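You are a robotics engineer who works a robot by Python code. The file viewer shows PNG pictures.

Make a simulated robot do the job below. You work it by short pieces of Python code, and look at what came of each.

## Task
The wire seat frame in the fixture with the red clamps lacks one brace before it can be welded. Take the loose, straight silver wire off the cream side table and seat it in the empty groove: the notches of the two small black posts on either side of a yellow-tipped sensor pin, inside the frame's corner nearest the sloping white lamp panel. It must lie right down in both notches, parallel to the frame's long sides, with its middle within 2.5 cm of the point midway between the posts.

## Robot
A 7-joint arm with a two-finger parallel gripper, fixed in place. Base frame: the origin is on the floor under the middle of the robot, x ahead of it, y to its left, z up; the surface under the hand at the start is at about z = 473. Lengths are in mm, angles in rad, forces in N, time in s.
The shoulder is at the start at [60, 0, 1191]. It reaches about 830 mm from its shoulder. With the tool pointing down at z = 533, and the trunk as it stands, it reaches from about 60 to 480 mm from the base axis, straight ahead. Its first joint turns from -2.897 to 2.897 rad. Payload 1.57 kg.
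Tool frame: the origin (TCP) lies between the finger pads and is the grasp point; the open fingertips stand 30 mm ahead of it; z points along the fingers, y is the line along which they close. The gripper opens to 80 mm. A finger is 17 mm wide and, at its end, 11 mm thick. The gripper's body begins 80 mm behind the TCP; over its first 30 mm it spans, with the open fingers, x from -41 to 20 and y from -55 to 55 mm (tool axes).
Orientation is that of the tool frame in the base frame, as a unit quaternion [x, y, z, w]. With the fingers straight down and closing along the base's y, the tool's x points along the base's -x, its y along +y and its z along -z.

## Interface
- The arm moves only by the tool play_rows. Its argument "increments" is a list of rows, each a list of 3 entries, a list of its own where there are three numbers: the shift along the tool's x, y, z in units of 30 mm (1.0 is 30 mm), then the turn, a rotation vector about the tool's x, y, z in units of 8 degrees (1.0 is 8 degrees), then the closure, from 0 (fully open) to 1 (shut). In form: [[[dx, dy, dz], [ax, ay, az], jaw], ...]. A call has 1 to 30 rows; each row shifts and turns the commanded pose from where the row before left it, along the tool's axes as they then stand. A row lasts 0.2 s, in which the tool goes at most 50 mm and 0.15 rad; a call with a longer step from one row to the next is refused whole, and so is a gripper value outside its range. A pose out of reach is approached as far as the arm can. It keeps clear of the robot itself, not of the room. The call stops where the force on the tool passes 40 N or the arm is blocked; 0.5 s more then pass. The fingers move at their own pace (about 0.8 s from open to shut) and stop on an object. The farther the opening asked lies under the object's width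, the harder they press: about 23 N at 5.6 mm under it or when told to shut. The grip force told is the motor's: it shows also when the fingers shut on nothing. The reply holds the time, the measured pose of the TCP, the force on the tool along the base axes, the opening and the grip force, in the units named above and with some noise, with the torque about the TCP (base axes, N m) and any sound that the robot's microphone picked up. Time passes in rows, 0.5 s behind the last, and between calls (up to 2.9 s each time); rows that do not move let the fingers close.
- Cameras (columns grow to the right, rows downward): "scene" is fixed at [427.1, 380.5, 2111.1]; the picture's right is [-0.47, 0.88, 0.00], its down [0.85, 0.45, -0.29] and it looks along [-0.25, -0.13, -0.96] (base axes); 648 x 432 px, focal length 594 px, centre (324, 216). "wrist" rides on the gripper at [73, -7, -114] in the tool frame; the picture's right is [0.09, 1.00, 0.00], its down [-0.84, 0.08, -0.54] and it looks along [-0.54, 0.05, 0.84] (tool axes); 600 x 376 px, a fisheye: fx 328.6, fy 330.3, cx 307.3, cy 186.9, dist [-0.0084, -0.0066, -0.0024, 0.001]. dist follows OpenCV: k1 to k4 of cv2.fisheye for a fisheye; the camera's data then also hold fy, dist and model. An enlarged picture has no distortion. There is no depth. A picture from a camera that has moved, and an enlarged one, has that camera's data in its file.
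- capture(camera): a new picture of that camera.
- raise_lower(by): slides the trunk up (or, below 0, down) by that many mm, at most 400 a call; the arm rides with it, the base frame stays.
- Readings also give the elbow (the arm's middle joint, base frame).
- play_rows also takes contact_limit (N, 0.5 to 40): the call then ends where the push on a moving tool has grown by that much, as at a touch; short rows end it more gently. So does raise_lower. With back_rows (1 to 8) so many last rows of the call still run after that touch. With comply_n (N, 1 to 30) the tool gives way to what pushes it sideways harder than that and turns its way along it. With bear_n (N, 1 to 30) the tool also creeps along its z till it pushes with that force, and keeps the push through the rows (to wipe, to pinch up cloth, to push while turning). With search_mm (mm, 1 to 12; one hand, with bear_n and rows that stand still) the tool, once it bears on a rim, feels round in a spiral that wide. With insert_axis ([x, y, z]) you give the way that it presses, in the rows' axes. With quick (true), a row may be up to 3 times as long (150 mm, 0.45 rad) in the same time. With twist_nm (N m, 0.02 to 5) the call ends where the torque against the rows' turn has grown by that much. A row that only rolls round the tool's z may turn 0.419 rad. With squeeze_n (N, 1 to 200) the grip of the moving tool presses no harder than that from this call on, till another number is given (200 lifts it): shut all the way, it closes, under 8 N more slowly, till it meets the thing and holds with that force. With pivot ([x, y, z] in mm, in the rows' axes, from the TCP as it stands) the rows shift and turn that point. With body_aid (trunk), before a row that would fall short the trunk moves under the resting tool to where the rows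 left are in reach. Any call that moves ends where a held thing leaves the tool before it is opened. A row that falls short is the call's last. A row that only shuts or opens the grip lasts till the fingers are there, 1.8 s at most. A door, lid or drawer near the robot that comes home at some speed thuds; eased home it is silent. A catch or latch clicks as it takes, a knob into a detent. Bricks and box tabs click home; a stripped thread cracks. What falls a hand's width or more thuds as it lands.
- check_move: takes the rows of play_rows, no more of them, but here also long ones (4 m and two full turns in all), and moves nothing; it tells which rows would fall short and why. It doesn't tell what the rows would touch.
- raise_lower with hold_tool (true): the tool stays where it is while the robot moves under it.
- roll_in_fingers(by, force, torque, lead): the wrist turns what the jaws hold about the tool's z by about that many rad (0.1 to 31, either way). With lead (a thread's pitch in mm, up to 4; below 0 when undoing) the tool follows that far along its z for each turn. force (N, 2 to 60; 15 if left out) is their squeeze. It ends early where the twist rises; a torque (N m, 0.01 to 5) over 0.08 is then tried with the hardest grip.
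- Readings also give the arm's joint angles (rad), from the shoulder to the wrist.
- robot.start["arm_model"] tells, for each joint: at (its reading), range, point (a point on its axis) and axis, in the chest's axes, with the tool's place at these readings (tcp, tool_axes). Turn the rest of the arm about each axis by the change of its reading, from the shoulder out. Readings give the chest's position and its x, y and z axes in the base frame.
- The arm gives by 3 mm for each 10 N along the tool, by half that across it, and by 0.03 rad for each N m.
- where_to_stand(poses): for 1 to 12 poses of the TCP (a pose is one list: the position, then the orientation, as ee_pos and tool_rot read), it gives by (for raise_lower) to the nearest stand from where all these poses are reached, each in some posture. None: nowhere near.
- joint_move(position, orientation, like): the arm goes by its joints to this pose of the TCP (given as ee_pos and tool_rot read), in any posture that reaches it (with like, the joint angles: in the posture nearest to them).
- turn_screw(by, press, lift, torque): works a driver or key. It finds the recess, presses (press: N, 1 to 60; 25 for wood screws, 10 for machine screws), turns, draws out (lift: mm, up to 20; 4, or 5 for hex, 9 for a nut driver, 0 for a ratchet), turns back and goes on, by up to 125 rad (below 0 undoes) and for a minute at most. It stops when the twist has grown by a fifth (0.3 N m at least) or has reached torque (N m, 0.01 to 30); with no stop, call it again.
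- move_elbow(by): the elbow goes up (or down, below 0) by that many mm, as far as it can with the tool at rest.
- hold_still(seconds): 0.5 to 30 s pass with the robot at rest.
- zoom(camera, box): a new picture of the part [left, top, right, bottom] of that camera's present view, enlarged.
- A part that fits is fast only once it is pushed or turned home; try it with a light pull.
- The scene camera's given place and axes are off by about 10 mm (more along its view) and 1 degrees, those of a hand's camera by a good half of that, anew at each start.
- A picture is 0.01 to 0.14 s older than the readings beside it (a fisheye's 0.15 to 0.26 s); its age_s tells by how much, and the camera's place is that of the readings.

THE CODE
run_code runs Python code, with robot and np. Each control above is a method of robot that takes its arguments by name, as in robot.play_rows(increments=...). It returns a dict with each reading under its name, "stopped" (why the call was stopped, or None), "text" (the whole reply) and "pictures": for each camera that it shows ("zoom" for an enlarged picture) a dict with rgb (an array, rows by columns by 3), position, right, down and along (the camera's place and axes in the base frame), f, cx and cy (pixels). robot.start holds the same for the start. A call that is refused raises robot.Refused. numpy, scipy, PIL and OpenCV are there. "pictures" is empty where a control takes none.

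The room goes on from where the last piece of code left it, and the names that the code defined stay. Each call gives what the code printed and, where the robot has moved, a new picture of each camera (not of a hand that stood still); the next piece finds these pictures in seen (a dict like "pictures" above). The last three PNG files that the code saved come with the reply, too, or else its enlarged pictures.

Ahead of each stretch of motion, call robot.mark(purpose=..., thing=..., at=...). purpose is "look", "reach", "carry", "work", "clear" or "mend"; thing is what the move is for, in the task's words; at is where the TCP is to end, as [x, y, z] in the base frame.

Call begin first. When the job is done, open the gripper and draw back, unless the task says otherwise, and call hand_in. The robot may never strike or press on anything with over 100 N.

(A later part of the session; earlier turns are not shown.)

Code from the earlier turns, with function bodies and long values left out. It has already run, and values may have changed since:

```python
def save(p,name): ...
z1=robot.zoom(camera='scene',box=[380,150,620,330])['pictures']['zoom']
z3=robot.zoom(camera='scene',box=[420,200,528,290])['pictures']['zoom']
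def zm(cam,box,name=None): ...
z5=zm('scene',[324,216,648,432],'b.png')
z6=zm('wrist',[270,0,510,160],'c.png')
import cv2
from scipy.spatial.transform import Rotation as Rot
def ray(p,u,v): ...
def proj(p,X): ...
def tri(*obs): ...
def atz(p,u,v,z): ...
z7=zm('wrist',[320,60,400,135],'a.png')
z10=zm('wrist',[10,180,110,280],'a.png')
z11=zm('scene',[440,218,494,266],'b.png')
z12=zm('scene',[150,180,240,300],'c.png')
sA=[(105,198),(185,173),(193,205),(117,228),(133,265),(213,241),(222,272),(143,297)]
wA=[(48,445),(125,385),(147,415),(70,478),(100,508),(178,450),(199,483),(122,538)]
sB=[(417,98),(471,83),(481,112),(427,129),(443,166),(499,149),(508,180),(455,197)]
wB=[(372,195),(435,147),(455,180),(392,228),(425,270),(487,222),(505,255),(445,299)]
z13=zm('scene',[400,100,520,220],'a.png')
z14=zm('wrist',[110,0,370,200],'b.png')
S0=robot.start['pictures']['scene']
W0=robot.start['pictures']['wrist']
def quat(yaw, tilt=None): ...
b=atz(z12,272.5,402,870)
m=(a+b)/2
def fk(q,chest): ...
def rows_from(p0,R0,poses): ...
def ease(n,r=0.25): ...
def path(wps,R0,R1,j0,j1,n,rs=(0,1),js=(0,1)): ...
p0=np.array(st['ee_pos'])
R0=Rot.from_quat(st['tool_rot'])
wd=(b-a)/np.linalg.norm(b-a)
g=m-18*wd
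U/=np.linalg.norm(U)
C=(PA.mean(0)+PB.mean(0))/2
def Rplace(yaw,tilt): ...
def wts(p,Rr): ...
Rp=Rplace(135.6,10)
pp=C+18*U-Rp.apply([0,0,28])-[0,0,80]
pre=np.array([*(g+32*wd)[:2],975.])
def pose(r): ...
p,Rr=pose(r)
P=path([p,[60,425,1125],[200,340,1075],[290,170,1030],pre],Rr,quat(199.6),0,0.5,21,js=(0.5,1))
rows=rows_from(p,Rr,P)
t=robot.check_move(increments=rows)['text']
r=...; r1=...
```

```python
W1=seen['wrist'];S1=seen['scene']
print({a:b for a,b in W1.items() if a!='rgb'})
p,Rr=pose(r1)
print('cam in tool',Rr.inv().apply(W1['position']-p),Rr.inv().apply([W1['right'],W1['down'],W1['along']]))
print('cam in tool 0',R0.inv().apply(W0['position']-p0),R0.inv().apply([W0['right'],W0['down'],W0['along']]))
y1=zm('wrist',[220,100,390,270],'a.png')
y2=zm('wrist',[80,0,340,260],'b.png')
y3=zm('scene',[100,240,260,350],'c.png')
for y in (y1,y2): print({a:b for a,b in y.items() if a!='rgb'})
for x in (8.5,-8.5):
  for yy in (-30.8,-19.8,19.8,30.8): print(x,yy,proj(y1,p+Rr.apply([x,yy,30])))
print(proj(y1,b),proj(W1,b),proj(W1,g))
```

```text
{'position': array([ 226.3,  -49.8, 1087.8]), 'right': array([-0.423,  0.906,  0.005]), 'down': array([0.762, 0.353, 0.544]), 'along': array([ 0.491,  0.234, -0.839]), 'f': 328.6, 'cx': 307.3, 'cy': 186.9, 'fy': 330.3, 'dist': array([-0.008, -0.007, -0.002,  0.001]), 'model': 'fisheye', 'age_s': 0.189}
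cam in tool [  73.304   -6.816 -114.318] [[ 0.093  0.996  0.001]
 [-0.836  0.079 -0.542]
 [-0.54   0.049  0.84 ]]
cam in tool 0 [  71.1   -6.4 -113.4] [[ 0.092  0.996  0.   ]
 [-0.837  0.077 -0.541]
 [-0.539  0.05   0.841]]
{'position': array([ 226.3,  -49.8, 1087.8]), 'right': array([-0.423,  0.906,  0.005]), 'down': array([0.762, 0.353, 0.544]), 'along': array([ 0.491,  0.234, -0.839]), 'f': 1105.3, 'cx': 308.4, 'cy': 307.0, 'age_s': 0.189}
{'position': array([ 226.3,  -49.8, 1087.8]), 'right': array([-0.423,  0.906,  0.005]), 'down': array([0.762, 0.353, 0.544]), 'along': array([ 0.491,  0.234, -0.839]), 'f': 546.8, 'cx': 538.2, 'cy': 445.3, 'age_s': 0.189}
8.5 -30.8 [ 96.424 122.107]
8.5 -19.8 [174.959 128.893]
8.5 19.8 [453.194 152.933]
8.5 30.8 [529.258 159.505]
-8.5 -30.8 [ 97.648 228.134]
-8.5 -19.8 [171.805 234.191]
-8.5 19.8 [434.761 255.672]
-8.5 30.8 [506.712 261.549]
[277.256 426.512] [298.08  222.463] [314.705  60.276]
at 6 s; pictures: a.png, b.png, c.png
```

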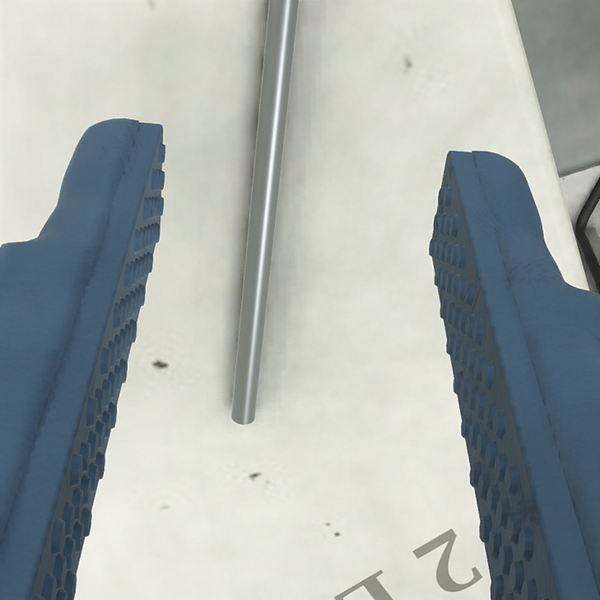

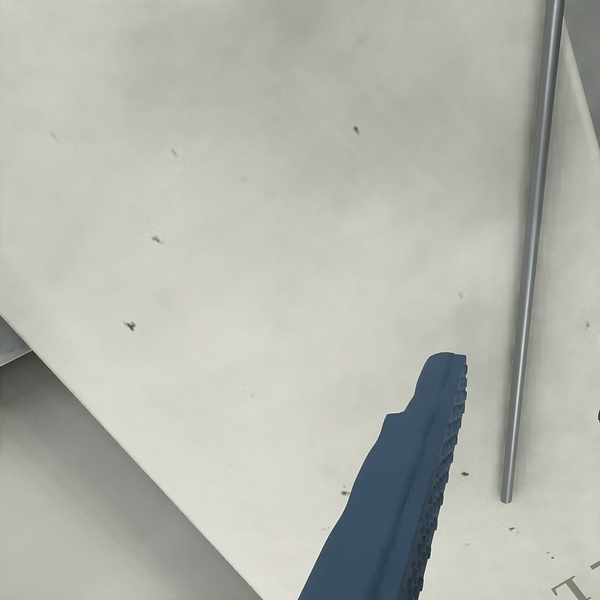

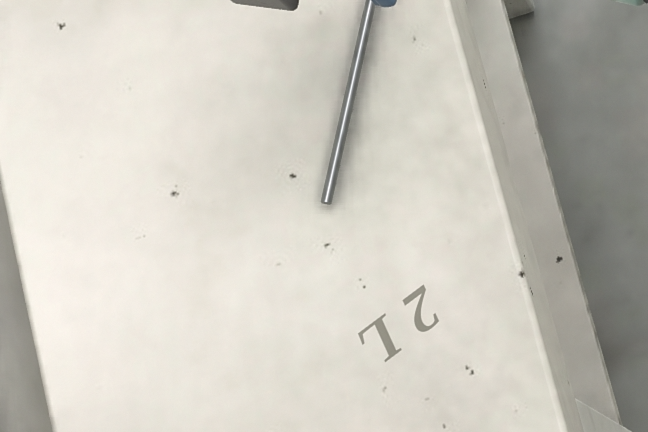

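```python
from scipy.optimize import least_squares
def camR(p):
    M=np.c_[p['right'],p['down'],p['along']];u,_,vt=np.linalg.svd(M);return u@vt
def corr(p,e,n=None):
    Rc=camR(p);pos=np.array(p['position'],float)+Rc@e[:3];Rc=Rc@Rot.from_rotvec(e[3:6]).as_matrix()
    if n is not None: pos=pos+n[:3];Rc=Rot.from_rotvec(n[3:]).as_matrix()@Rc
    q=dict(p);q.update(position=pos,right=Rc[:,0],down=Rc[:,1],along=Rc[:,2]);return q
def spot(p,u,v,w=7):
    gI=cv2.GaussianBlur(p['rgb'].astype(float).mean(2),(0,0),0.8);u=int(u);v=int(v)
    s=gI[v-w:v+w+1,u-w:u+w+1];d=np.median(s)-s;d=np.clip(d-0.4*d.max(),0,None)
    yy,xx=np.mgrid[-w:w+1,-w:w+1];return u+(d*xx).sum()/d.sum()+.5,v+(d*yy).sum()/d.sum()+.5
OBS={}
def add(name,view,p,u,v,sp=False):
    if sp: u,v=spot(p,u,v)
    OBS.setdefault(name,[]).append((view,p,u,v))
for nm,l in dict(t1=[('s',z12,225,130),(0,z10,287,275),(1,y2,356,129)],t2=[('s',z12,78,184),(0,z10,236,349),(1,y2,156,239)],
  t3=[('s',z12,29,240),(0,z10,256,393),(1,y2,130,326)],t4=[('s',z12,133,393),(0,z10,449,452)],t5=[('s',z12,241,377),(1,y1,160,365)],
  t6=[('s',z12,353,252),(1,y1,408,63)],t7=[('s',y3,327,245),(1,y1,254,476)],t8=[('s',y3,364,287),(1,y1,337,534)]).items():
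    for o in l: add(nm,*o,sp=True)
add('t4',1,y2,344,493)
add('wa','s',z12,355,26);add('wa',0,z10,276,158);add('wb','s',z12,272.5,402);add('wb',1,y1,243.5,416.5)
for i in range(8):
    add(f'A{i}','s',z11,*sA[i]);add(f'A{i}',0,z7,*wA[i]);add(f'B{i}','s',z11,*sB[i]);add(f'B{i}',0,z7,*wB[i])
add('pin','s',z11,307,193);add('pin',0,z7,272,341)
add('w1','s',z3,542,330);add('w1',0,z6,350,421);add('w2','s',z1,508,240);add('w2',0,z6,533,298)
for i,(aa,bb) in enumerate(zip([(281,247),(330,236),(340,277),(292,290),(313,368),(360,350)],[(408,420),(455,385),(490,425),(441,458),(500,507),(537,478)])):
    add(f'c{i}','s',z13,*aa);add(f'c{i}',0,z14,*bb)
MOUNT=dict(position=np.array([73,-6.8,-114.1]),right=np.array([0.0918,0.9958,0]),down=np.array([-0.8372,0.0771,-0.5415]),along=np.array([-0.5393,0.0498,0.8406]))
def intool(p): q=dict(p);q.update(MOUNT);return q
FING=[(y1,-1,39.6,162,124),(y1,1,39.6,449,151),(z6,1,79.9,236,484),(z14,-1,79.9,318,405)]
def bundle(verbose=True):
    names=list(OBS);views=sorted({o[0] for l in OBS.values() for o in l if o[0]!='s'})
    X0=np.array([tri(*[o[1:] for o in OBS[n]])[0] for n in names])
    nv=len(views)
    def unpack(x): return x[:6],x[6:12],x[12:15],x[15],{v:x[16+6*i:22+6*i] for i,v in enumerate(views)},x[16+6*nv:].reshape(-1,3)
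    def res(x,det=False):
        es,ew,fp,zt,nz,X=unpack(x);out=[];cache={}
        for n,Xi in zip(names,X):
            for v,p,uu,vv in OBS[n]:
                if id(p) not in cache: cache[id(p)]=corr(p,es) if v=='s' else corr(p,ew,nz[v])
                e=proj(cache[id(p)],Xi)-[uu,vv];sg=3.0 if n[0] in 'ABc' else 1.0
                out+=list(e/sg)
                if det and np.linalg.norm(e)>2*sg: print(n,v,e)
            if n[0]=='t': out.append((Xi[2]-zt)/0.1)
            if n in('wa','wb'): out.append((Xi[2]-zt-3)/0.3)
        D=dict(zip(names,X));out.append((D['w1'][2]-D['w2'][2])/0.5)
        for p,sg,op,uu,vv in FING:
            e=proj(corr(intool(p),ew),[fp[0],sg*(op/2+fp[1]),fp[2]])-[uu,vv];out+=list(e/1.5)
            if det: print('finger',e)
        out+=list((fp-[7,0.5,30])/[2,0.7,0.7])
        out+=list(es/[10,10,15,.017,.017,.017])+list(ew/[5,5,6,.01,.01,.01])
        for v in views: out+=list(nz[v]/[.7,.7,.7,.002,.002,.002])
        return np.array(out)
    x0=np.r_[np.zeros(12),7,.5,30,867,np.zeros(6*nv),X0.ravel()]
    s=least_squares(res,x0,x_scale='jac',loss='soft_l1',f_scale=2)
    es,ew,fp,zt,nz,X=unpack(s.x);sd=np.sqrt(np.diag(np.linalg.inv(s.jac.T@s.jac)));SD=unpack(sd)
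    if verbose:
        res(s.x,True);print('cost',s.cost,'es',es,'ew',ew,SD[1],'fp',fp,'zt',zt,SD[3],nz)
    return es,ew,zt,nz,dict(zip(names,X)),dict(zip(names,SD[5]))
es,ew,zt,nz,PT,SDs=bundle()
for n in ('wa','wb','pin','w1','w2'): print(n,PT[n],SDs[n])
c1=corr(y1,ew,nz[1]);c2=corr(y2,ew,nz[1])
print(atz(c1,283,2,zt+3),atz(c1,243.5,416.5,zt+3),atz(c2,555,2,zt+3))
```

```text
finger [0.208 1.475]
finger [-0.387 -0.512]
finger [ 0.781 -2.135]
finger [-0.312  0.295]
cost 7.770634213408459 es [ 7.054  2.125  0.315 -0.003 -0.009  0.018] ew [ 1.198  2.587 -1.949  0.003 -0.001 -0.002] [0.538 1.719 2.325 0.003 0.003 0.003] fp [ 6.919  0.91  30.046] zt 866.3067565233342 2.334667543628206 {0: array([-0.17 , -0.147, -0.033,  0.   ,  0.   ,  0.   ]), 1: array([ 0.177,  0.113,  0.036,  0.   , -0.   , -0.001])}
wa [170.949 -63.138 869.398] [2.192 1.355 2.335]
wb [393.09   11.848 869.251] [2.041 1.241 2.344]
pin [ -8.217 505.841 793.264] [2.308 1.079 2.803]
w1 [ -0.878 640.778 794.167] [2.454 1.364 3.157]
w2 [-99.772 739.258 794.157] [2.578 1.916 3.175]
[291.616 -22.971 869.307] [393.002  11.789 869.307] [202.454 -53.04  869.307]
at 6 s; pictures: none, as the robot has not moved
```

```python
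wd=np.array([np.cos(np.radians(18.8)),np.sin(np.radians(18.8)),0])
m=np.array([282.0,-26.0,869.3]);g=m-18*wd;Rg=quat(198.8)
p,Rr=pose(r1)
P=path([p,[*(g+10*wd)[:2],938],[g[0],g[1],911]],Rr,Rg,0.5,0.7,7,js=(0,0.8));rows=rows_from(p,Rr,P)
t=robot.check_move(increments=rows)['text'];print(t)
if 'every row' in t:
    robot.mark(purpose='reach',thing='loose silver wire',at=[float(g[0]),float(g[1]),897.])
    r2=robot.play_rows(increments=rows);print(r2['text'])
    y4=zm('wrist',[220,30,390,200],'a.png')
    y5=zm('wrist',[20,60,300,340],'b.png')
    y6=zm('wrist',[230,200,370,340],'c.png')
```

```text
every row is in reach
t: 7.9
ee_pos: [263.0, -31.8, 914.1]
tool_rot: [-0.164, 0.986, 0.0, 0.001]
contact_force: [-0.3, -0.8, -0.6]
ft_torque: [0.01, 0.06, 0.01]
opening: 24.9
gripper_force: 0.0
joint angles: [-1.201, 1.33, 2.065, 2.534, -1.028, -1.503, -1.74]
elbow: [188.4, 258.7, 1175.5]
joints allow a turn about the tool's z of: [3.665, -1.571]
trunk travel left (down, up): [-636.0, 354.0]
chest position: [0.4, 0.4, 1260.3]
chest axes: [[1.0, 0.0, 0.0], [0.0, 1.0, 0.0], [0.0, 0.0, 1.0]]
at 8 s; pictures: scene, wrist, a.png, b.png, c.png
```

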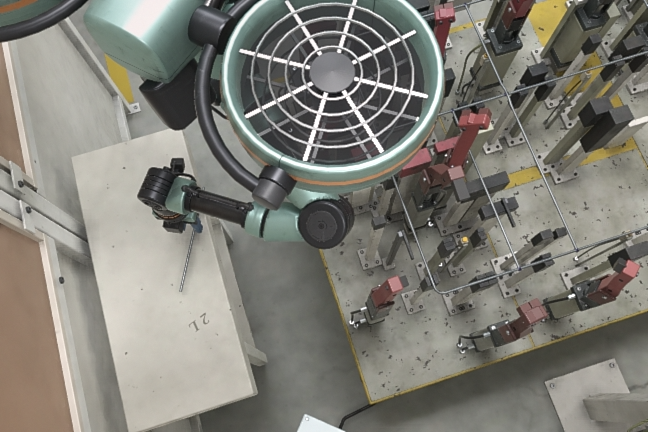

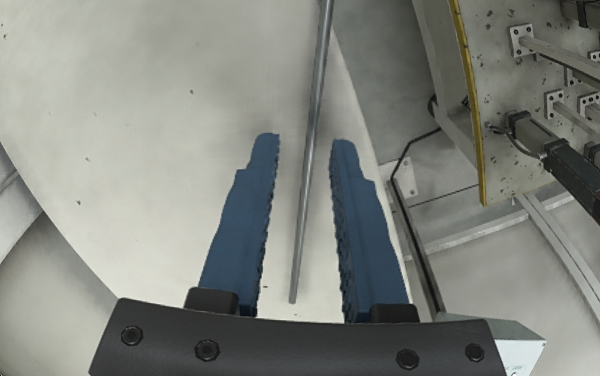

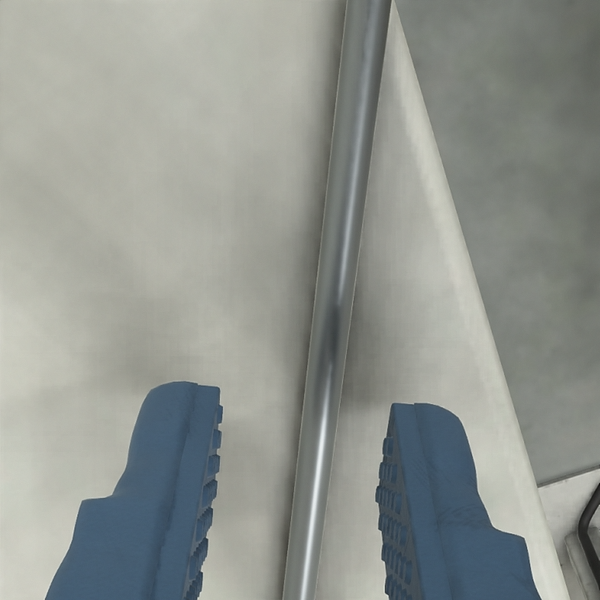

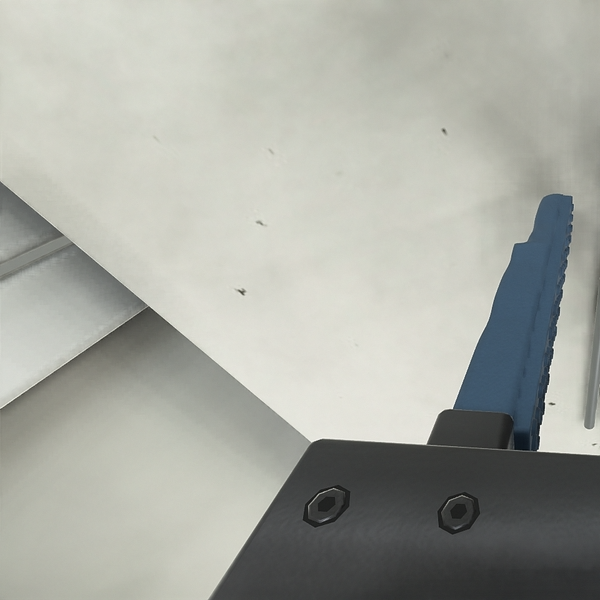

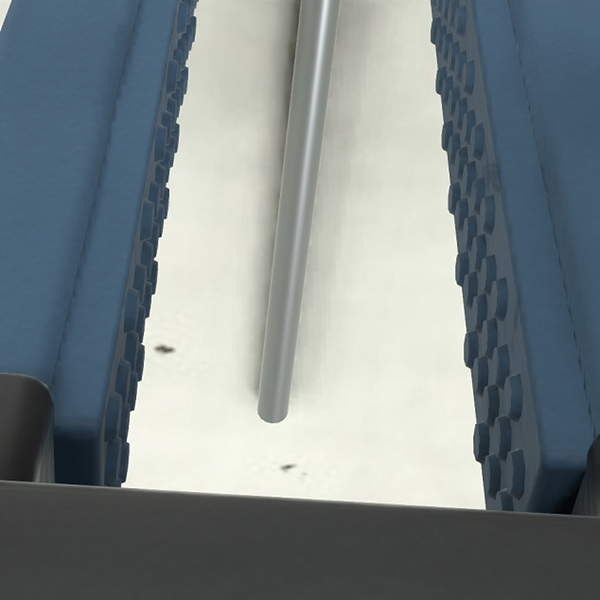

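```python
add('t1',2,y5,444,131,True);add('t2',2,y5,260,223,True);add('t3',2,y5,241,292,True);add('t5',2,y6,164,349,True);add('t7',2,y6,288,467,True)
add('wb',2,y6,273,410)
FING+= [(y4,-1,24.9,219,387),(y4,1,24.9,393,403)]
es,ew,zt,nz,PT,SDs=bundle()
for n in ('wa','wb','pin'): print(n,PT[n],SDs[n])
p,Rr=pose(r2);print(Rr.inv().apply(y4['position']-p))
def toolpose(pic,n=None):
    Rc=camR(pic);pos=np.array(pic['position'],float)
    if n is not None: pos=pos+n[:3];Rc=Rot.from_rotvec(n[3:]).as_matrix()@Rc
    Rt=Rc@camR(MOUNT).T;return pos-Rt@MOUNT['position'],Rot.from_matrix(Rt)
tp,tR=toolpose(y4,nz[2]);print(tp,tR.as_quat())
for n in ('wa','wb'): print(tR.inv().apply(PT[n]-tp))
c4=corr(y4,ew,nz[2])
for uv in ((369,2),(334,300),(299,598)): print(tR.inv().apply(atz(c4,*uv,zt+3)-tp))
for v in (20,200,580):
    print(v,y4['rgb'][v,275:400:1].mean(1).round().astype(int))
```

```text
finger [0.138 1.146]
finger [-0.392 -0.635]
finger [ 0.717 -2.156]
finger [-0.342  0.067]
finger [0.069 0.61 ]
finger [ 0.047 -0.074]
cost 11.64176121644967 es [ 5.749  2.687  2.743 -0.002 -0.007  0.018] ew [ 1.061  2.749 -1.983  0.004  0.    -0.003] [0.493 1.69  2.02  0.003 0.003 0.003] fp [ 6.908  0.924 30.047] zt 867.0418626159935 1.97634341214469 {0: array([-0.13 , -0.117, -0.022,  0.   ,  0.   ,  0.   ]), 1: array([-0.166,  1.092,  0.089,  0.002,  0.   , -0.002]), 2: array([ 0.305, -0.927, -0.057, -0.002,  0.   ,  0.001])}
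wa [170.534 -61.716 870.134] [2.054 1.21  1.982]
wb [392.174  13.082 870.022] [1.894 1.117 1.983]
pin [ -8.421 505.945 793.964] [2.223 1.005 2.546]
[  73.706   -6.98  -112.343]
[263.021 -33.373 912.41 ] [-0.164  0.986 -0.001  0.002]
[96.849  3.21  41.886]
[-137.068    2.332   42.92 ]
[59.851  3.539 42.123]
[18.067  3.274 42.288]
[-39.58    2.908  42.515]
20 [176 176 175 174 175 175 175 175 175 175 175 176 176 176 176 176 176 176
 176 175 176 176 173 175 174 174 173 172 174 172 173 170 170 169 168 169
 167 166 163 162 161 161 157 157 155 154 151 150 150 147 145 141 142 137
 133 131 126 123 120 117 113 110 108 104 101  96  94  90  88 106 123 106
 104 105 106 109 111 113 116 118 118 120 119 116 116 115 114 114 115 116
 115 113 111 114 120 122 124 129 128 127 123 118 111 103  99  96  92  90
  85  83  80  79  72  88 159 177 164 162 162 161 161 161 161 162 167]
200 [160 159 161 162 161 163 162 162 162 162 161 160 159 160 161 160 157 157
 157 156 157 154 153 153 150 150 149 148 145 143 140 139 136 133 130 128
 125 124 123 119 116 113 111 108 104 100  96  93  89  87 115 113 102 104
 106 107 111 114 115 119 121 119 120 120 117 115 111 107 108 105 106 111
 116 126 139 154 162 164 150 137 122 113 108 103 100  97  95  95  97  93
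 128 137 127 128 130 134 135 136 137 140 140 143 144 149 152 151 150 149
 149 152 152 152 153 154 153 154 154 158 157 158 159 159 159 161 161]
580 [124 119 113 103  95  88  85  81  75 120 121 109 108 109 112 115 116 116
 116 117 115 115 114 116 120 126 139 159 192 219 218 201 176 154 139 129
 124 122 120 120 121 137 141 133 142 142 145 147 147 148 149 148 153 155
 156 155 156 156 156 158 159 161 160 160 160 161 163 164 165 166 169 173
 173 174 172 172 174 174 175 176 176 176 177 178 177 179 181 180 180 179
 180 182 184 183 186 185 186 187 186 186 186 186 189 190 188 187 189 189
 187 207 136  62  70  63  64  67  72  73  72  70  68  71  80  78  77]
at 8 s; pictures: none, as the robot has not moved
```

```python
def rel(d,n,j,w=(0,0,0),j0=None):
    e=np.diff(np.r_[0,ease(n,0.4)]);c=np.cumsum(e)
    return [[list(map(float,np.array(d)*k/30)),list(map(float,np.array(w)*k/8)),float(j if j0 is None else j0+(j-j0)*min(1,cc))] for k,cc in zip(e,c)]
rows=rel([-1.5,3.1,15.0],4,0.7)
print(robot.check_move(increments=rows)['text'])
r3=robot.play_rows(increments=rows,contact_limit=4);print(r3['text'])
y7=zm('wrist',[220,30,390,200],'a.png')
y8=zm('wrist',[20,60,300,340],'b.png')
y9=zm('wrist',[230,200,370,340],'c.png')
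print(toolpose(y7)[0])
```

```text
every row is in reach
t: 9.5
ee_pos: [263.4, -28.2, 900.1]
tool_rot: [-0.163, 0.987, 0.0, 0.001]
contact_force: [0.7, 0.0, 0.1]
ft_torque: [0.04, 0.01, -0.01]
opening: 24.9
gripper_force: 0.0
joint angles: [-1.215, 1.319, 2.11, 2.506, -0.984, -1.473, -1.719]
elbow: [182.5, 258.2, 1169.2]
joints allow a turn about the tool's z of: [3.665, -1.745]
trunk travel left (down, up): [-635.0, 355.0]
chest position: [0.3, 0.4, 1260.3]
chest axes: [[1.0, 0.0, 0.0001], [0.0, 1.0, 0.0], [-0.0001, 0.0, 1.0]]
stopped in row 4: the force on the tool changed by as much as was asked; the commanded pose now lies on the row's line, as far along as the tool got
[264.1   -28.115 899.422]
at 9 s; pictures: scene, wrist, a.png, b.png, c.png
```

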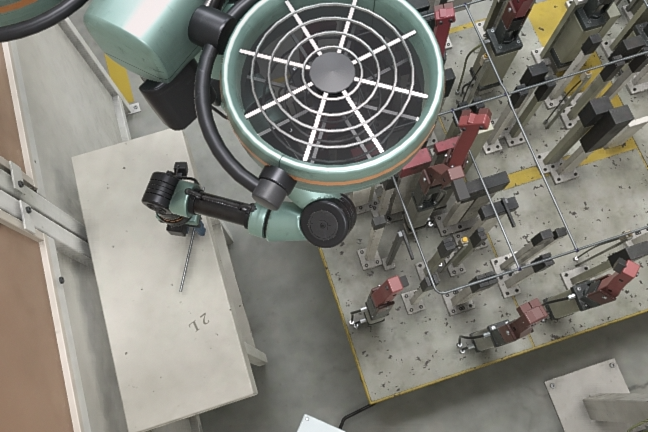

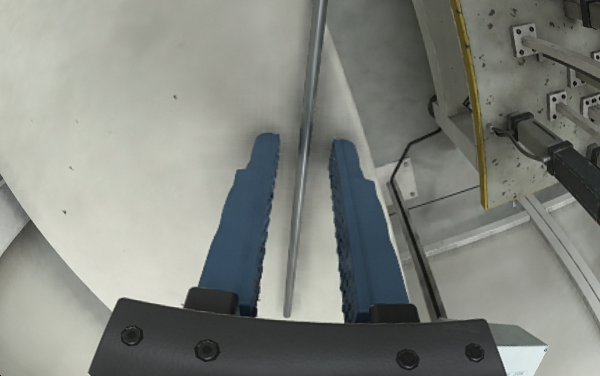

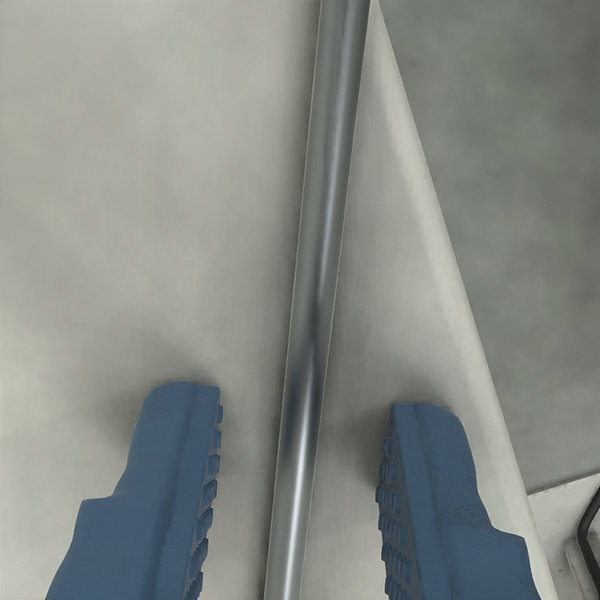

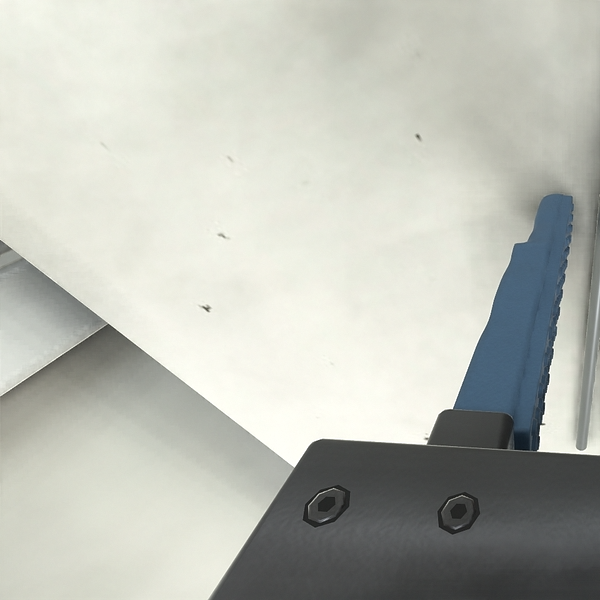

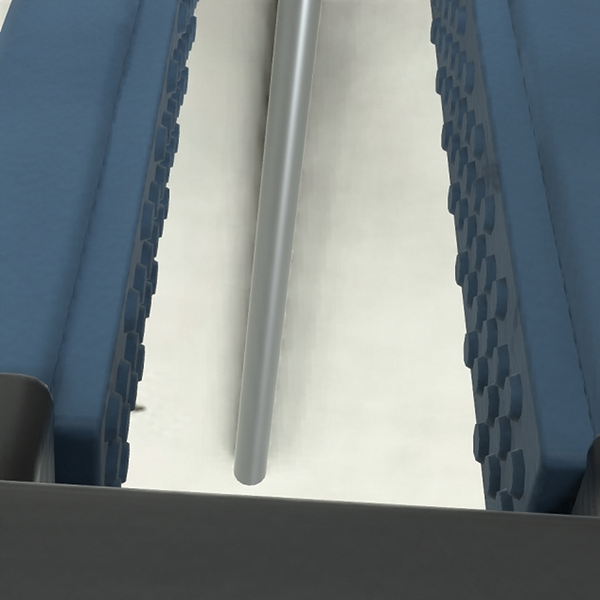

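```python
add('t1',3,y8,418,137,True);add('t2',3,y8,222,236,True);add('t3',3,y8,206,308,True);add('wb',3,y9,250.5,470.5)
es,ew,zt,nz,PT,SDs=bundle()
tp,tR=toolpose(y7,nz[3]);print(tp,zt)
for n in ('wa','wb','t1'): print(tR.inv().apply(PT[n]-tp))
def edges(p,v,u0,u1):
    gI=p['rgb'][v-1:v+2].astype(float).mean((0,2));return gI[u0:u1].round().astype(int)
print(edges(y7,20,310,380));print(edges(y7,200,290,360));print(y7['f'],y7['cx'],y7['cy'])
```

```text
finger [0.138 1.101]
finger [-0.396 -0.594]
finger [ 0.723 -2.108]
finger [-0.378  0.018]
finger [0.088 0.584]
finger [ 0.035 -0.05 ]
cost 13.874823446680699 es [ 5.392  2.475  3.761 -0.002 -0.007  0.018] ew [ 0.984  2.782 -1.863  0.003  0.    -0.003] [0.476 1.688 2.02  0.003 0.003 0.002] fp [ 6.755  0.918 30.046] zt 867.8896156511895 1.9359061147615833 {0: array([-0.075, -0.155,  0.028, -0.   , -0.   , -0.   ]), 1: array([-0.196,  1.526,  0.412,  0.002, -0.   , -0.002]), 2: array([ 0.365, -0.492,  0.302, -0.001, -0.   ,  0.001]), 3: array([-0.081, -0.464, -0.819, -0.   ,  0.001,  0.   ])}
[263.868 -28.6   898.508] 867.8896156511895
[98.606 -0.606 27.49 ]
[-134.966   -1.322   27.71 ]
[ 23.164 -66.434  30.747]
[108 106 103 101  98  95  91  88  95 123 109 100 102 103 104 107 110 112
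 113 114 115 113 111 111 110 106 106 106 106 107 106 103 100  98  98 103
 115 120 123 125 126 124 120 115 109 103  97  96  93  89  86  83  80  77
  74  75  70  91 148 156 152 148 152 153 149 151 159 160 162 161]
[115 113 112 108 106 105 104 102 100  99  95 104 122 102  98 101 103 106
 109 112 114 115 116 117 116 115 115 114 112 109 104 100  99  96  97 100
 108 116 128 142 152 153 146 132 119 111 104 101  98  94  92  88  88  90
  91  96 130 122 118 121 124 125 126 127 130 129 131 133 136 137]
1040.2 308.4 554.5
at 9 s; pictures: none, as the robot has not moved
```

```python
robot.mark(purpose='reach',thing='loose silver wire',at=[264.,-28.5,899.5])
r4=robot.play_rows(increments=[[[0,0,-0.2/30],[0,0,0],0.85],[[0,0,0],[0,0,0],1.0]]);print(r4['text'])
y10=zm('wrist',[220,30,390,200],'a.png')
cs=lambda p:corr(p,es);cw=lambda p,v:corr(p,ew,nz.get(v))
for i in range(6): print(PT[f'c{i}'])
print('front',tri((cs(S0),392,287),(cw(W0,0),278,266)),'c4',tri((cs(z5),420,190),(cw(W0,0),472,236)))
PA=np.array([PT[f'A{i}'] for i in range(8)]);PB=np.array([PT[f'B{i}'] for i in range(8)])
U=(PB.mean(0)-PA.mean(0));U[2]=0;U/=np.linalg.norm(U);N=np.array([U[1],-U[0],0]);C=(PA.mean(0)+PB.mean(0))/2
yaw=np.degrees(np.arctan2(U[1],U[0]));print(PA.mean(0),PB.mean(0),C,yaw)
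for i in range(6): d=PT[f'c{i}']-C;print(d@U,d@N,d[2])
p,Rr=pose(r4)
for tl in (6,8,10):
    Rp=Rplace(yaw,tl);pp=C+18*U-Rp.apply([0,0,28])-[0,0,8]
    P=path([p,[285,-20,945],[305,120,1010],[225,360,1035],[90,520,990],pp+[15,15,70],pp],Rr,Rp,1,1,28,rs=(0.08,0.8))
    print(tl,pp,robot.check_move(increments=rows_from(p,Rr,P))['text'])
```

```text
t: 10.4
ee_pos: [263.3, -27.9, 900.2]
tool_rot: [-0.164, 0.986, -0.004, 0.002]
contact_force: [0.7, 0.3, 0.4]
ft_torque: [0.01, -0.01, -0.01]
opening: 5.3
gripper_force: 23.4
joint angles: [-1.225, 1.321, 2.115, 2.51, -0.979, -1.464, -1.714]
elbow: [182.6, 262.5, 1169.6]
joints allow a turn about the tool's z of: [3.665, -1.745]
trunk travel left (down, up): [-635.0, 355.0]
chest position: [0.4, 0.4, 1260.3]
chest axes: [[1.0, 0.0, 0.0], [0.0, 1.0, 0.0], [0.0, 0.0, 1.0]]
[ -43.452  399.145 1033.25 ]
[ -60.989  418.57  1033.703]
[ -43.267  434.179 1030.622]
[ -25.051  414.278 1030.187]
[   5.381  443.702 1018.801]
[ -14.085  460.254 1021.386]
front (array([194.746, 404.826, 939.112]), [2.1, 2.1]) c4 (array([111.921, 669.891, 948.765]), [3.3, 3.3])
[ 19.922 477.736 799.529] [-36.73  534.449 800.325] [ -8.404 506.092 799.927] 134.96901031587115
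-50.89426182276187 -100.37842034793107 233.32332637265927
-24.757735603261512 -99.05755468109231 233.77585849703428
-26.23910217920332 -75.48792911963507 230.69540336822115
-53.19280568472268 -76.66440630866573 230.25980714727143
-53.88199448787714 -34.3399703467913 218.87352391036438
-28.414700521425804 -36.41428335672553 221.4587706877969
6 [-19.054 520.895 819.774] every row is in reach
8 [-18.368 521.581 819.655] every row is in reach
10 [-17.685 522.263 819.502] every row is in reach
at 10 s; pictures: scene, wrist, a.png
```

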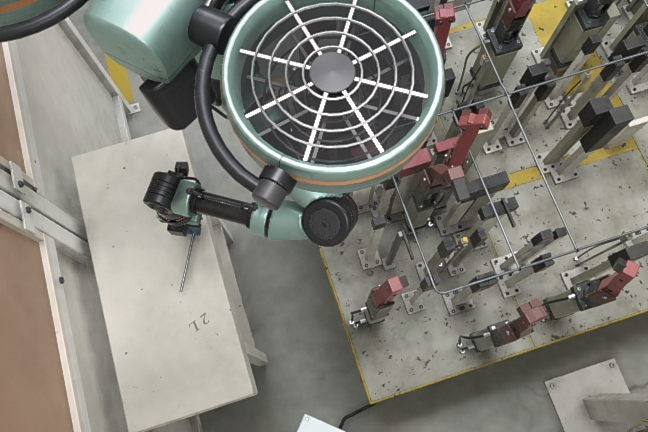

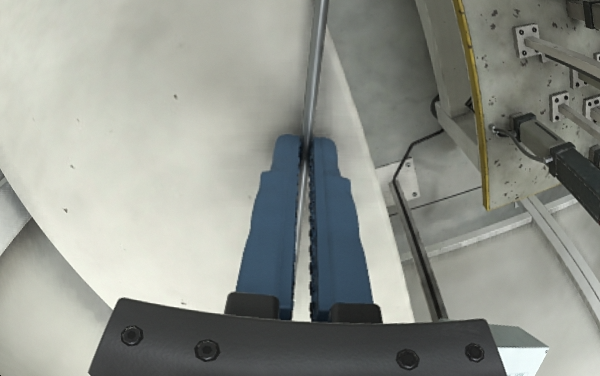

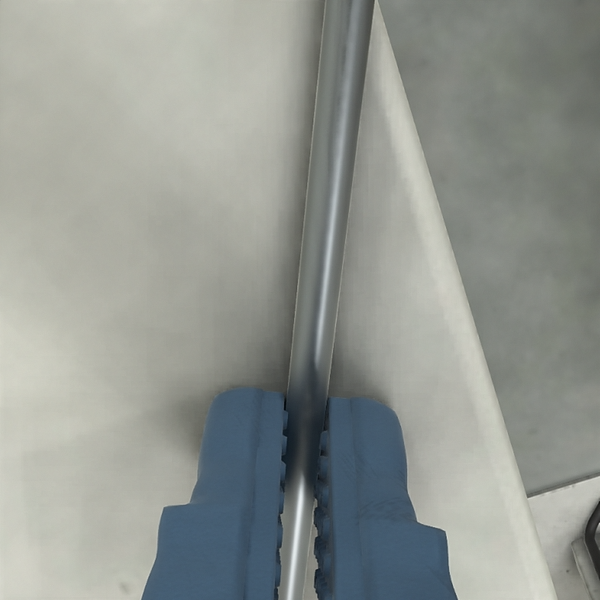

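```python
Rp=Rplace(yaw,10);pp=C+18*U-Rp.apply([0,0,28])-[0,0,3]
h1=C+18*U+45*N+[0,0,170]
P=path([p,[283,-21,945],[305,120,1012],[225,360,1048],[95,508,1030],h1],Rr,Rp,1,1,26,rs=(0.08,0.95))
obs=np.array([[195,405,945],[175,425,945],[112,670,955]]+[PT[f'c{i}'] for i in range(6)])
wire=np.array([[x,0,28] for x in np.linspace(-136,100,25)]+[[x,y,z] for x in (-41,20) for y in (-55,55) for z in (-80,-120)]+[[95,-27,-114],[95,13,-114]])
print(np.min([np.linalg.norm((Q.apply(wire)+pt)[:,None]-obs[None],axis=2).min(0) for pt,Q,_ in P],axis=0))
rows=rows_from(p,Rr,P);print(max(np.linalg.norm(r[0])*30 for r in rows),np.array([x for x,_,_ in P[:4]]))
t=robot.check_move(increments=rows)['text'];print(t)
if 'every row' in t:
    robot.mark(purpose='carry',thing='loose silver wire',at=[float(x) for x in pp])
    r5=robot.play_rows(increments=rows);print(r5['text'])
    y11=zm('wrist',[220,30,390,200],'a.png')
    y12=zm('wrist',[200,30,340,170],'b.png')
```

```text
[ 55.145  40.343 121.95  111.584 106.666  84.906  91.239  63.539  55.514]
36.91753127699906 [[265.088 -27.713 904.271]
 [270.345 -26.983 916.24 ]
 [278.703 -24.151 935.247]
 [288.856 -13.214 958.277]]
every row is in reach
t: 16.1
ee_pos: [14.4, 551.4, 972.8]
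tool_rot: [0.384, 0.919, -0.08, -0.036]
contact_force: [-0.2, -0.6, -1.0]
ft_torque: [0.02, -0.01, 0.03]
opening: 5.3
gripper_force: 23.1
joint angles: [-1.963, 1.478, 1.644, 0.723, -1.482, -1.609, 2.026]
elbow: [-26.7, 286.2, 1233.1]
joints allow a turn about the tool's z of: [0.873, -5.061]
trunk travel left (down, up): [-635.0, 355.0]
chest position: [0.4, 0.4, 1260.2]
chest axes: [[1.0, 0.0, 0.0], [0.0, 1.0, 0.0], [0.0, 0.0, 1.0]]
at 16 s; pictures: scene, wrist, a.png, b.png
```

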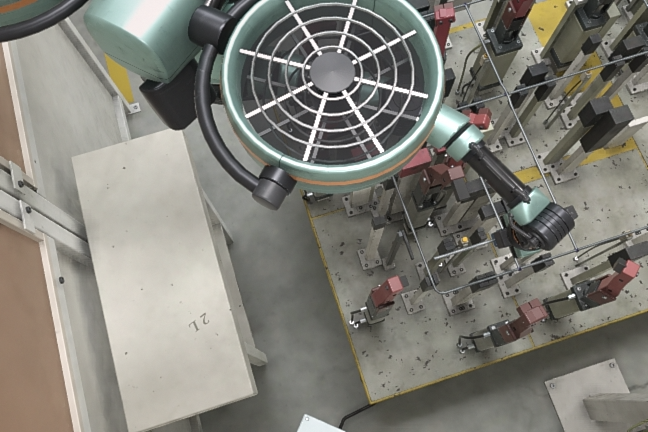

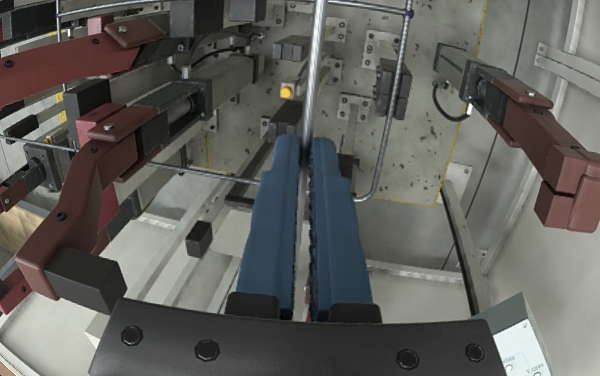

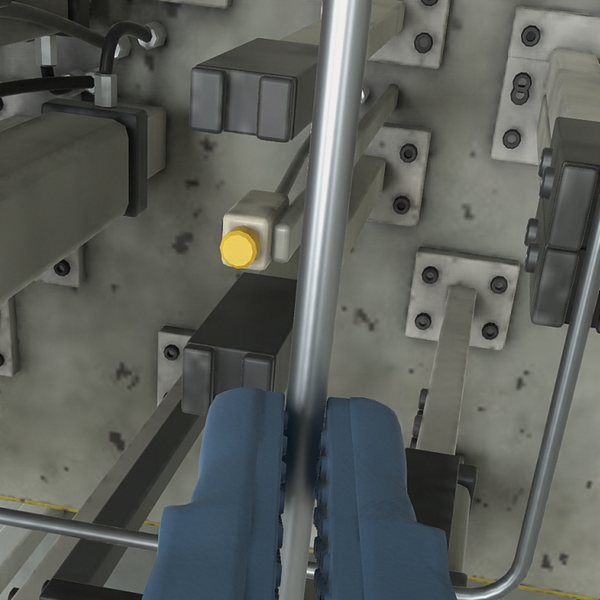

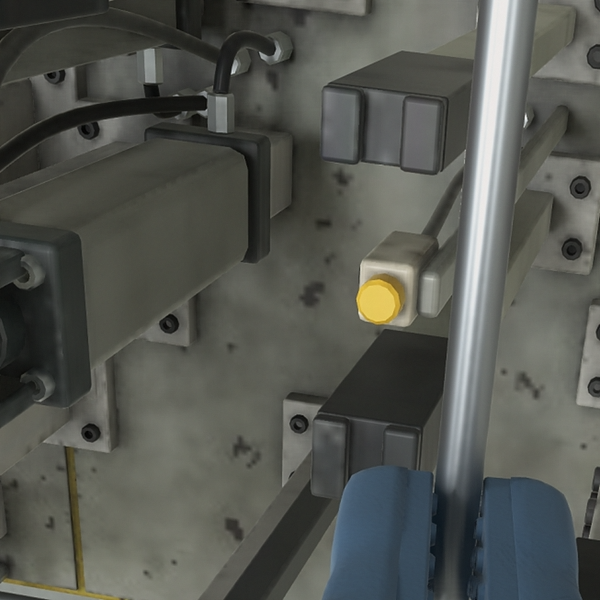

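```python
W4=seen['wrist'];S4=seen['scene']
add('pin',4,y12,378,301)
for i,uv in enumerate([(322,159),(322,86),(361,90),(359,163),(401,168),(404,95),(446,99),(439,172)]): add(f'B{i}',4,y12,*uv)
for i,uv in {0:(311,495),1:(313,415),2:(348,420),5:(386,427),6:(421,431)}.items(): add(f'A{i}',4,y12,*uv)
print('pred',proj(corr(y12,ew),PT['pin']))
es,ew,zt,nz,PT,SDs=bundle()
def groove():
    global PA,PB,U,N,C,yaw
    PA=np.array([PT[f'A{i}'] for i in range(8)]);PB=np.array([PT[f'B{i}'] for i in range(8)])
    U=(PB.mean(0)-PA.mean(0));U[2]=0;U/=np.linalg.norm(U);N=np.array([U[1],-U[0],0]);C=(PA.mean(0)+PB.mean(0))/2
    yaw=np.degrees(np.arctan2(U[1],U[0]));print(PA.mean(0),PB.mean(0),C,yaw,'pin',PT['pin'],SDs['pin'])
def un(X): d=np.array(X)-C;return np.array([d@U,d@N,d[...,2]]).T
groove();print(un(PA),un(PB),un(PT['pin']),un(PT['w1']),un(PT['w2']))
y13=zm('wrist',[290,0,440,110],'a.png')
y14=zm('wrist',[0,150,220,330],'b.png')
y15=zm('scene',[420,205,540,300],'c.png')
```

```text
pred [385.609 307.813]
finger [0.126 0.901]
finger [-0.463 -0.381]
finger [ 0.479 -1.894]
finger [-0.214 -0.184]
finger [-0.036  0.456]
finger [0.094 0.092]
cost 19.501715949697637 es [ 6.887  2.759  3.118 -0.001 -0.008  0.016] ew [ 0.976  2.467 -2.562  0.004  0.001 -0.004] [0.47  1.544 1.714 0.003 0.002 0.002] fp [ 7.323  0.965 30.004] zt 867.9741212124438 1.8990396742635007 {0: array([-0.441, -0.221,  0.023, -0.001,  0.001, -0.   ]), 1: array([-0.191,  1.626,  0.385,  0.002, -0.   , -0.002]), 2: array([ 0.341, -0.467,  0.255, -0.001, -0.   ,  0.001]), 3: array([-0.111, -0.437, -0.887, -0.   ,  0.001,  0.   ]), 4: array([ 0.41 , -0.016,  0.115, -0.   , -0.001,  0.   ])}
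[ 18.251 477.365 799.716] [-38.411 533.987 800.534] [-10.08  505.676 800.125] 135.02062159083053 pin [ -9.872 505.539 794.131] [1.354 0.791 2.203]
[[-50.607 -13.616  -0.045]
 [-29.341 -13.682  -0.35 ]
 [-29.901  -5.117  -1.73 ]
 [-50.838  -5.026   0.436]
 [-50.153   4.962  -0.611]
 [-29.187   5.129  -0.066]
 [-29.727  13.832  -0.421]
 [-50.659  13.518  -0.483]] [[ 32.665 -13.564   0.575]
 [ 47.54  -13.564   0.415]
 [ 47.36   -5.308  -0.536]
 [ 32.371  -5.228  -0.333]
 [ 32.693   5.27    1.587]
 [ 47.707   5.122   1.486]
 [ 47.36   13.717  -0.283]
 [ 32.719  13.555   0.359]] [-0.245  0.051 -5.994] [ 89.867 100.323  -5.002] [229.265  99.823  -5.016]
at 16 s; pictures: a.png, b.png, c.png
```

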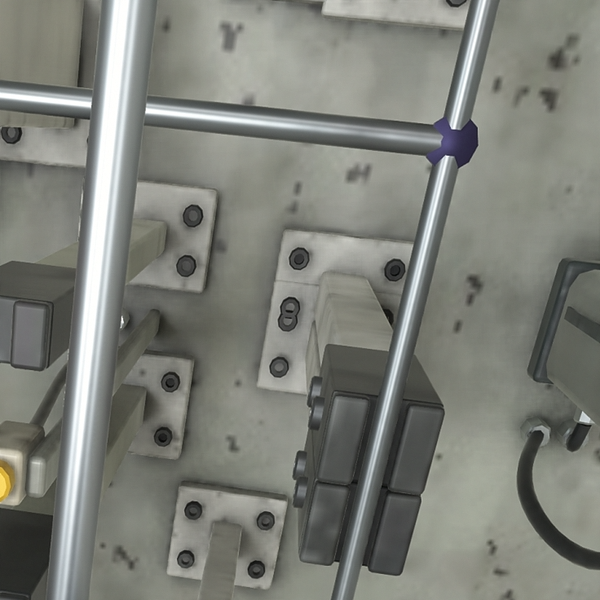

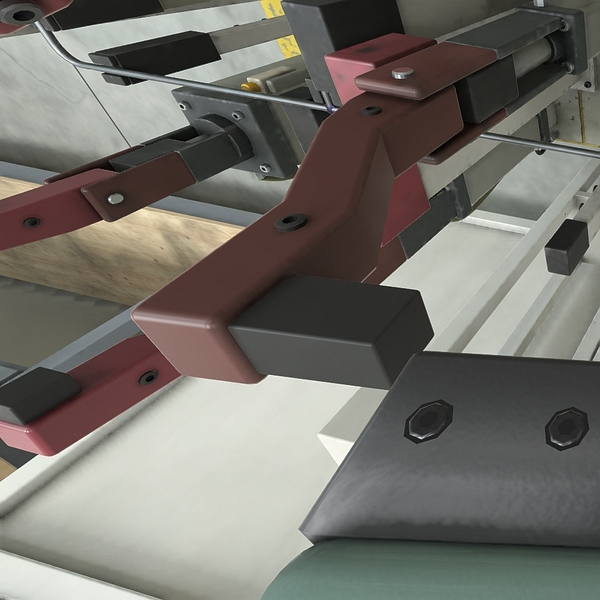

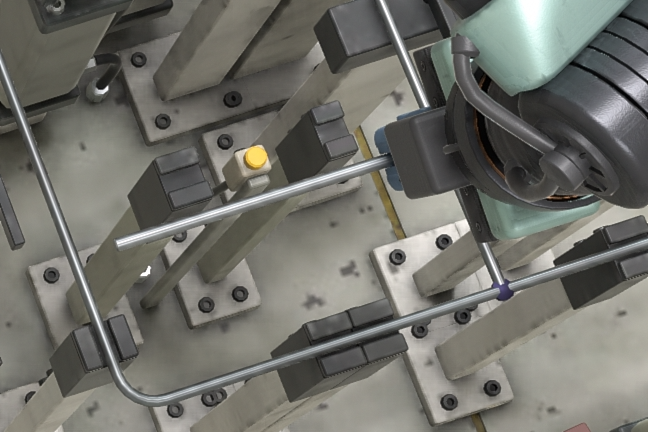

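```python
add('w1',4,y13,452,141)
add('c4',4,y14,391,389);add('c5',4,y14,372,346)
add('k1','s',y15,206,305);add('k1',4,y11,402,205);add('k2','s',y15,240,294);add('k2',4,y11,409,153)
add('k3','s',y15,393,256);add('k3',4,y11,512,139)
es,ew,zt,nz,PT,SDs=bundle();groove()
print(un(PT['pin']),un(PT['w1']),un(PT['w2']),un(PT['c4']),un(PT['c5']))
tp,tR=toolpose(y11,nz[4]);print(tp,tR.as_matrix(),pose(r5)[0])
def plane(p,uv1,uv2):
    o,d1=ray(p,*uv1);_,d2=ray(p,*uv2);n=np.cross(d1,d2);return o,n/np.linalg.norm(n)
def hit(p,uv,pl):
    o,d=ray(p,*uv);return o+d*((pl[0]-o)@pl[1])/(d@pl[1])
pl=plane(cw(y13,4),(0,98),(430,139))
print('cross wire',[un(hit(cs(z3),uv,pl)) for uv in ((405,5),(535,315))])
pl=plane(cw(y11,4),(0,516),(155,542))
print('short side',[un(hit(cs(y15),uv,pl)) for uv in ((8,85),(110,355))])
pl=plane(cw(y11,4),(348,2),(308,395))
print('held',[tR.inv().apply(hit(cs(y15),uv,pl)-tp) for uv in ((118,244),(385,161))])
ct=corr(intool(y11),ew)
print([atz(ct,*uv,27.7) for uv in ((348,2),(308,395),(293,598))])
print([tR.inv().apply(hit(cs(y15),uv,(tp+tR.apply([0,0,27.7]),tR.apply([0,0,1])))-tp) for uv in ((118,244),(385,161))])
for v in (20,370): print(edges(y10,v,280,380),edges(y11,v,280,380))
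```

```text
c4 s [  5.006 -13.452]
c5 s [-0.372 -6.347]
k1 s [-1.23  -7.825]
k1 4 [ 2.972 -0.061]
k2 s [-1.283 -7.873]
k2 4 [ 2.805 -0.072]
k3 s [1.48  2.485]
finger [0.133 0.829]
finger [-0.411 -0.345]
finger [ 0.747 -1.824]
finger [-0.749 -0.299]
finger [0.269 0.433]
finger [-0.046  0.092]
cost 80.66182094573485 es [ 5.893 31.222  3.342  0.019 -0.008  0.016] ew [-0.075  4.348 -0.663  0.008  0.007 -0.004] [0.551 1.641 1.757 0.003 0.003 0.002] fp [ 5.632  0.863 30.054] zt 865.8086298676927 1.9335315275563585 {0: array([-0.327,  0.212,  0.068, -0.005, -0.001, -0.001]), 1: array([ 0.087,  1.444,  0.357,  0.002, -0.001, -0.002]), 2: array([ 0.27 , -0.515,  0.232, -0.001, -0.   ,  0.001]), 3: array([-0.249, -0.424, -0.937, -0.   ,  0.002,  0.   ]), 4: array([ 0.158, -0.401,  0.167,  0.003, -0.002,  0.001])}
[ 19.512 477.458 798.686] [-37.183 533.997 799.772] [ -8.835 505.728 799.229] 135.07847645565087 pin [ -8.648 505.618 793.189] [1.384 0.835 2.078]
[-0.21   0.054 -6.039] [ 89.803 100.076  -5.54 ] [229.543  99.923  -5.509] [-52.343 -36.348 222.906] [-29.318 -35.039 223.787]
[ 13.956 551.649 971.355] [[-0.703  0.7   -0.127]
 [ 0.712  0.693 -0.115]
 [ 0.007 -0.171 -0.985]] [ 14.4 551.4 972.8]
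cross wire [array([ 88.099, -66.14 ,   1.272]), array([89.758, 92.453, -6.702])]
short side [array([-104.826,  -73.942,   -7.85 ]), array([-104.997,   71.089,   -8.527])]
held [array([-119.35 ,    3.621,   94.532]), array([ 17.94 ,   3.669, 108.833])]
[array([59.21 , -0.113, 27.7  ]), array([ 6.727,  0.112, 27.7  ]), array([-30.39 ,   1.224,  27.7  ])]
[array([-134.782,    3.796,   27.7  ]), array([-9.439,  3.876, 27.7  ])]
[176 174 173 172 173 171 171 169 168 166 167 166 165 164 162 161 158 157
 155 153 152 151 148 145 144 142 140 138 136 133 128 124 121 117 113 112
 109 107 105 103 100  95  90 119 126 106 107 108 109 112 115 118 121 121
 120 121 119 117 116 116 113 110 111 113 111 110 107 103 101 107 119 128
 133 134 133 132 127 124 117 110 106 101  98  95  92  88  83  80  77  77
  74  76 136 166 156 160 163 164 165 164] [122 122 122 122 122 122 122 122 123 123 123 123 124 125 125 126 127 128
 127 124 125 126 124 125 124 124 124 124 123 122 121 119 119 116 116 116
 116 113 112 111 112  99  81  83  87  91  99 110 123 138 156 177 211 236
 238 238 236 234 236 238 238 238 238 238 238 222 197 189 193 208 217 214
 195 170 153 142 134 129 125 120 116 113 109 106 102  96  91  88  84  92
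 108 110 108 106 105 104 103 104 104 105]
[ 80  78  76  74  70  69  68  67  65 101 103  88  91  93  95  96  98 100
 100 100  99  96  94  90  87  83  80  76  72  69  65  63  61  61  66  72
  80  87  90  91  92  92  93  93  93  94  96  99 101 121 111  69  78  79
  79  80  83  84  86  88  89  91  92  97  99  99 101 101 101 103 104 106
 107 107 109 111 112 113 114 116 118 119 122 124 124 126 129 130 131 132
 133 138 141 142 144 146 147 146 149 150] [ 70  70  72  72  70  70  70  70  76  85  75  75  79  82  90 100 110 127
 143 157 161 157 157 163 175 181 176 154 134 118 109 109 112 116 114 109
 101  97  94  92  91  91  92  93  93  92  92  93  94 109 113 109 109 109
 108 108 109 108 108 107 107 105 105 106 105 105 105 104 105 106 105 105
 106 106 105 105 104 103 103 102 101 100 100 100  98  99  98  97  97  98
  97  98  98  99 100 100 101 100 100 101]
at 16 s; pictures: none, as the robot has not moved
```

```python
for k in ('k1','k2','k3'): del OBS[k]
OBS['c4'].pop()
add('k1','s',y15,206,305);add('k1',4,y13,186,266);add('k2','s',y15,240,294);add('k2',4,y13,192.5,216)
es,ew,zt,nz,PT,SDs=bundle();groove()
print(un(PT['pin']),un(PT['w1']),un(PT['w2']),un(PT['c4']),un(PT['c5']),PT['k1'])
tp,tR=toolpose(y11,nz[4]);print(tp,tR.as_matrix(),pose(r5)[0])
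pl=plane(cw(y13,4),(0,98),(430,139))
print('cross wire',[un(hit(cs(z3),uv,pl)) for uv in ((405,5),(535,315))])
pl=plane(cw(y11,4),(0,516),(155,542))
print('short side',[un(hit(cs(y15),uv,pl)) for uv in ((8,85),(110,355))])
ct=corr(intool(y11),ew)
print([atz(ct,*uv,27.7) for uv in ((346.5,20),(309.5,370),(293,598))])
print([tR.inv().apply(hit(cs(y15),uv,(tp+tR.apply([0,0,27.7]),tR.apply([0,0,1])))-tp) for uv in ((118,244),(385,161))])
print(tR.inv().apply(tri((cs(y15),118,244),(dict(position=tp+tR.apply([-135,0,0]),right=tR.apply([1,0,0]),down=tR.apply([0,1,0]),along=tR.apply([0,0,1]),f=1,cx=0,cy=0),0,0))[0]-tp))
pts,axs,tcp,_=fk(r5['joint angles'],np.array(r5['chest position']));print(pts,tcp)
```

```text
finger [0.13  0.963]
finger [-0.45  -0.441]
finger [ 0.484 -1.961]
finger [-0.215 -0.119]
finger [-0.031  0.494]
finger [0.107 0.056]
cost 20.882400943521024 es [ 6.724  2.261  3.484 -0.002 -0.008  0.016] ew [ 0.949  2.47  -2.581  0.004  0.001 -0.004] [0.441 1.508 1.672 0.003 0.002 0.002] fp [ 7.373  0.965 30.008] zt 867.9401496717853 1.868786141130105 {0: array([-0.355, -0.253,  0.039, -0.001,  0.001,  0.   ]), 1: array([-0.178,  1.608,  0.356,  0.002, -0.   , -0.002]), 2: array([ 0.331, -0.467,  0.247, -0.001, -0.   ,  0.001]), 3: array([-0.125, -0.435, -0.893, -0.   ,  0.001,  0.   ]), 4: array([ 0.34 ,  0.021,  0.136,  0.   , -0.002, -0.   ])}
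[ 18.256 477.303 799.317] [-38.428 533.995 799.991] [-10.086 505.649 799.654] 134.99558204892486 pin [ -9.871 505.508 793.651] [1.293 0.783 2.01 ]
[-0.252  0.053 -6.003] [ 89.936 100.106  -5.038] [229.471  99.783  -5.047] [-53.945 -34.039 219.306] [-29.318 -35.706 224.083] [-13.301 543.537 482.549]
[ 14.061 551.648 971.52 ] [[-0.702  0.701 -0.127]
 [ 0.712  0.692 -0.118]
 [ 0.005 -0.173 -0.985]] [ 14.4 551.4 972.8]
cross wire [array([ 88.507, -66.403,  -1.828]), array([89.864, 92.641, -5.643])]
short side [array([-105.373,  -73.232,   -6.988]), array([-104.874,   71.379,   -7.32 ])]
[array([59.267,  0.096, 27.7  ]), array([12.488, -0.018, 27.7  ]), array([-28.972,   1.169,  27.7  ])]
[array([-132.788,    0.005,   27.7  ]), array([-7.454,  0.125, 27.7  ])]
[-134.992   -0.092   18.015]
[[  60.4      0.4   1350.2  ]
 [  60.4      0.4   1260.2  ]
 [  26.125   83.249 1251.881]
 [ -25.844  287.815 1230.168]
 [ -23.041  387.797 1218.704]
 [  43.51   579.129 1194.702]
 [  34.456  570.756 1125.796]] [ 14.608 552.196 973.197]
at 16 s; pictures: none, as the robot has not moved
```

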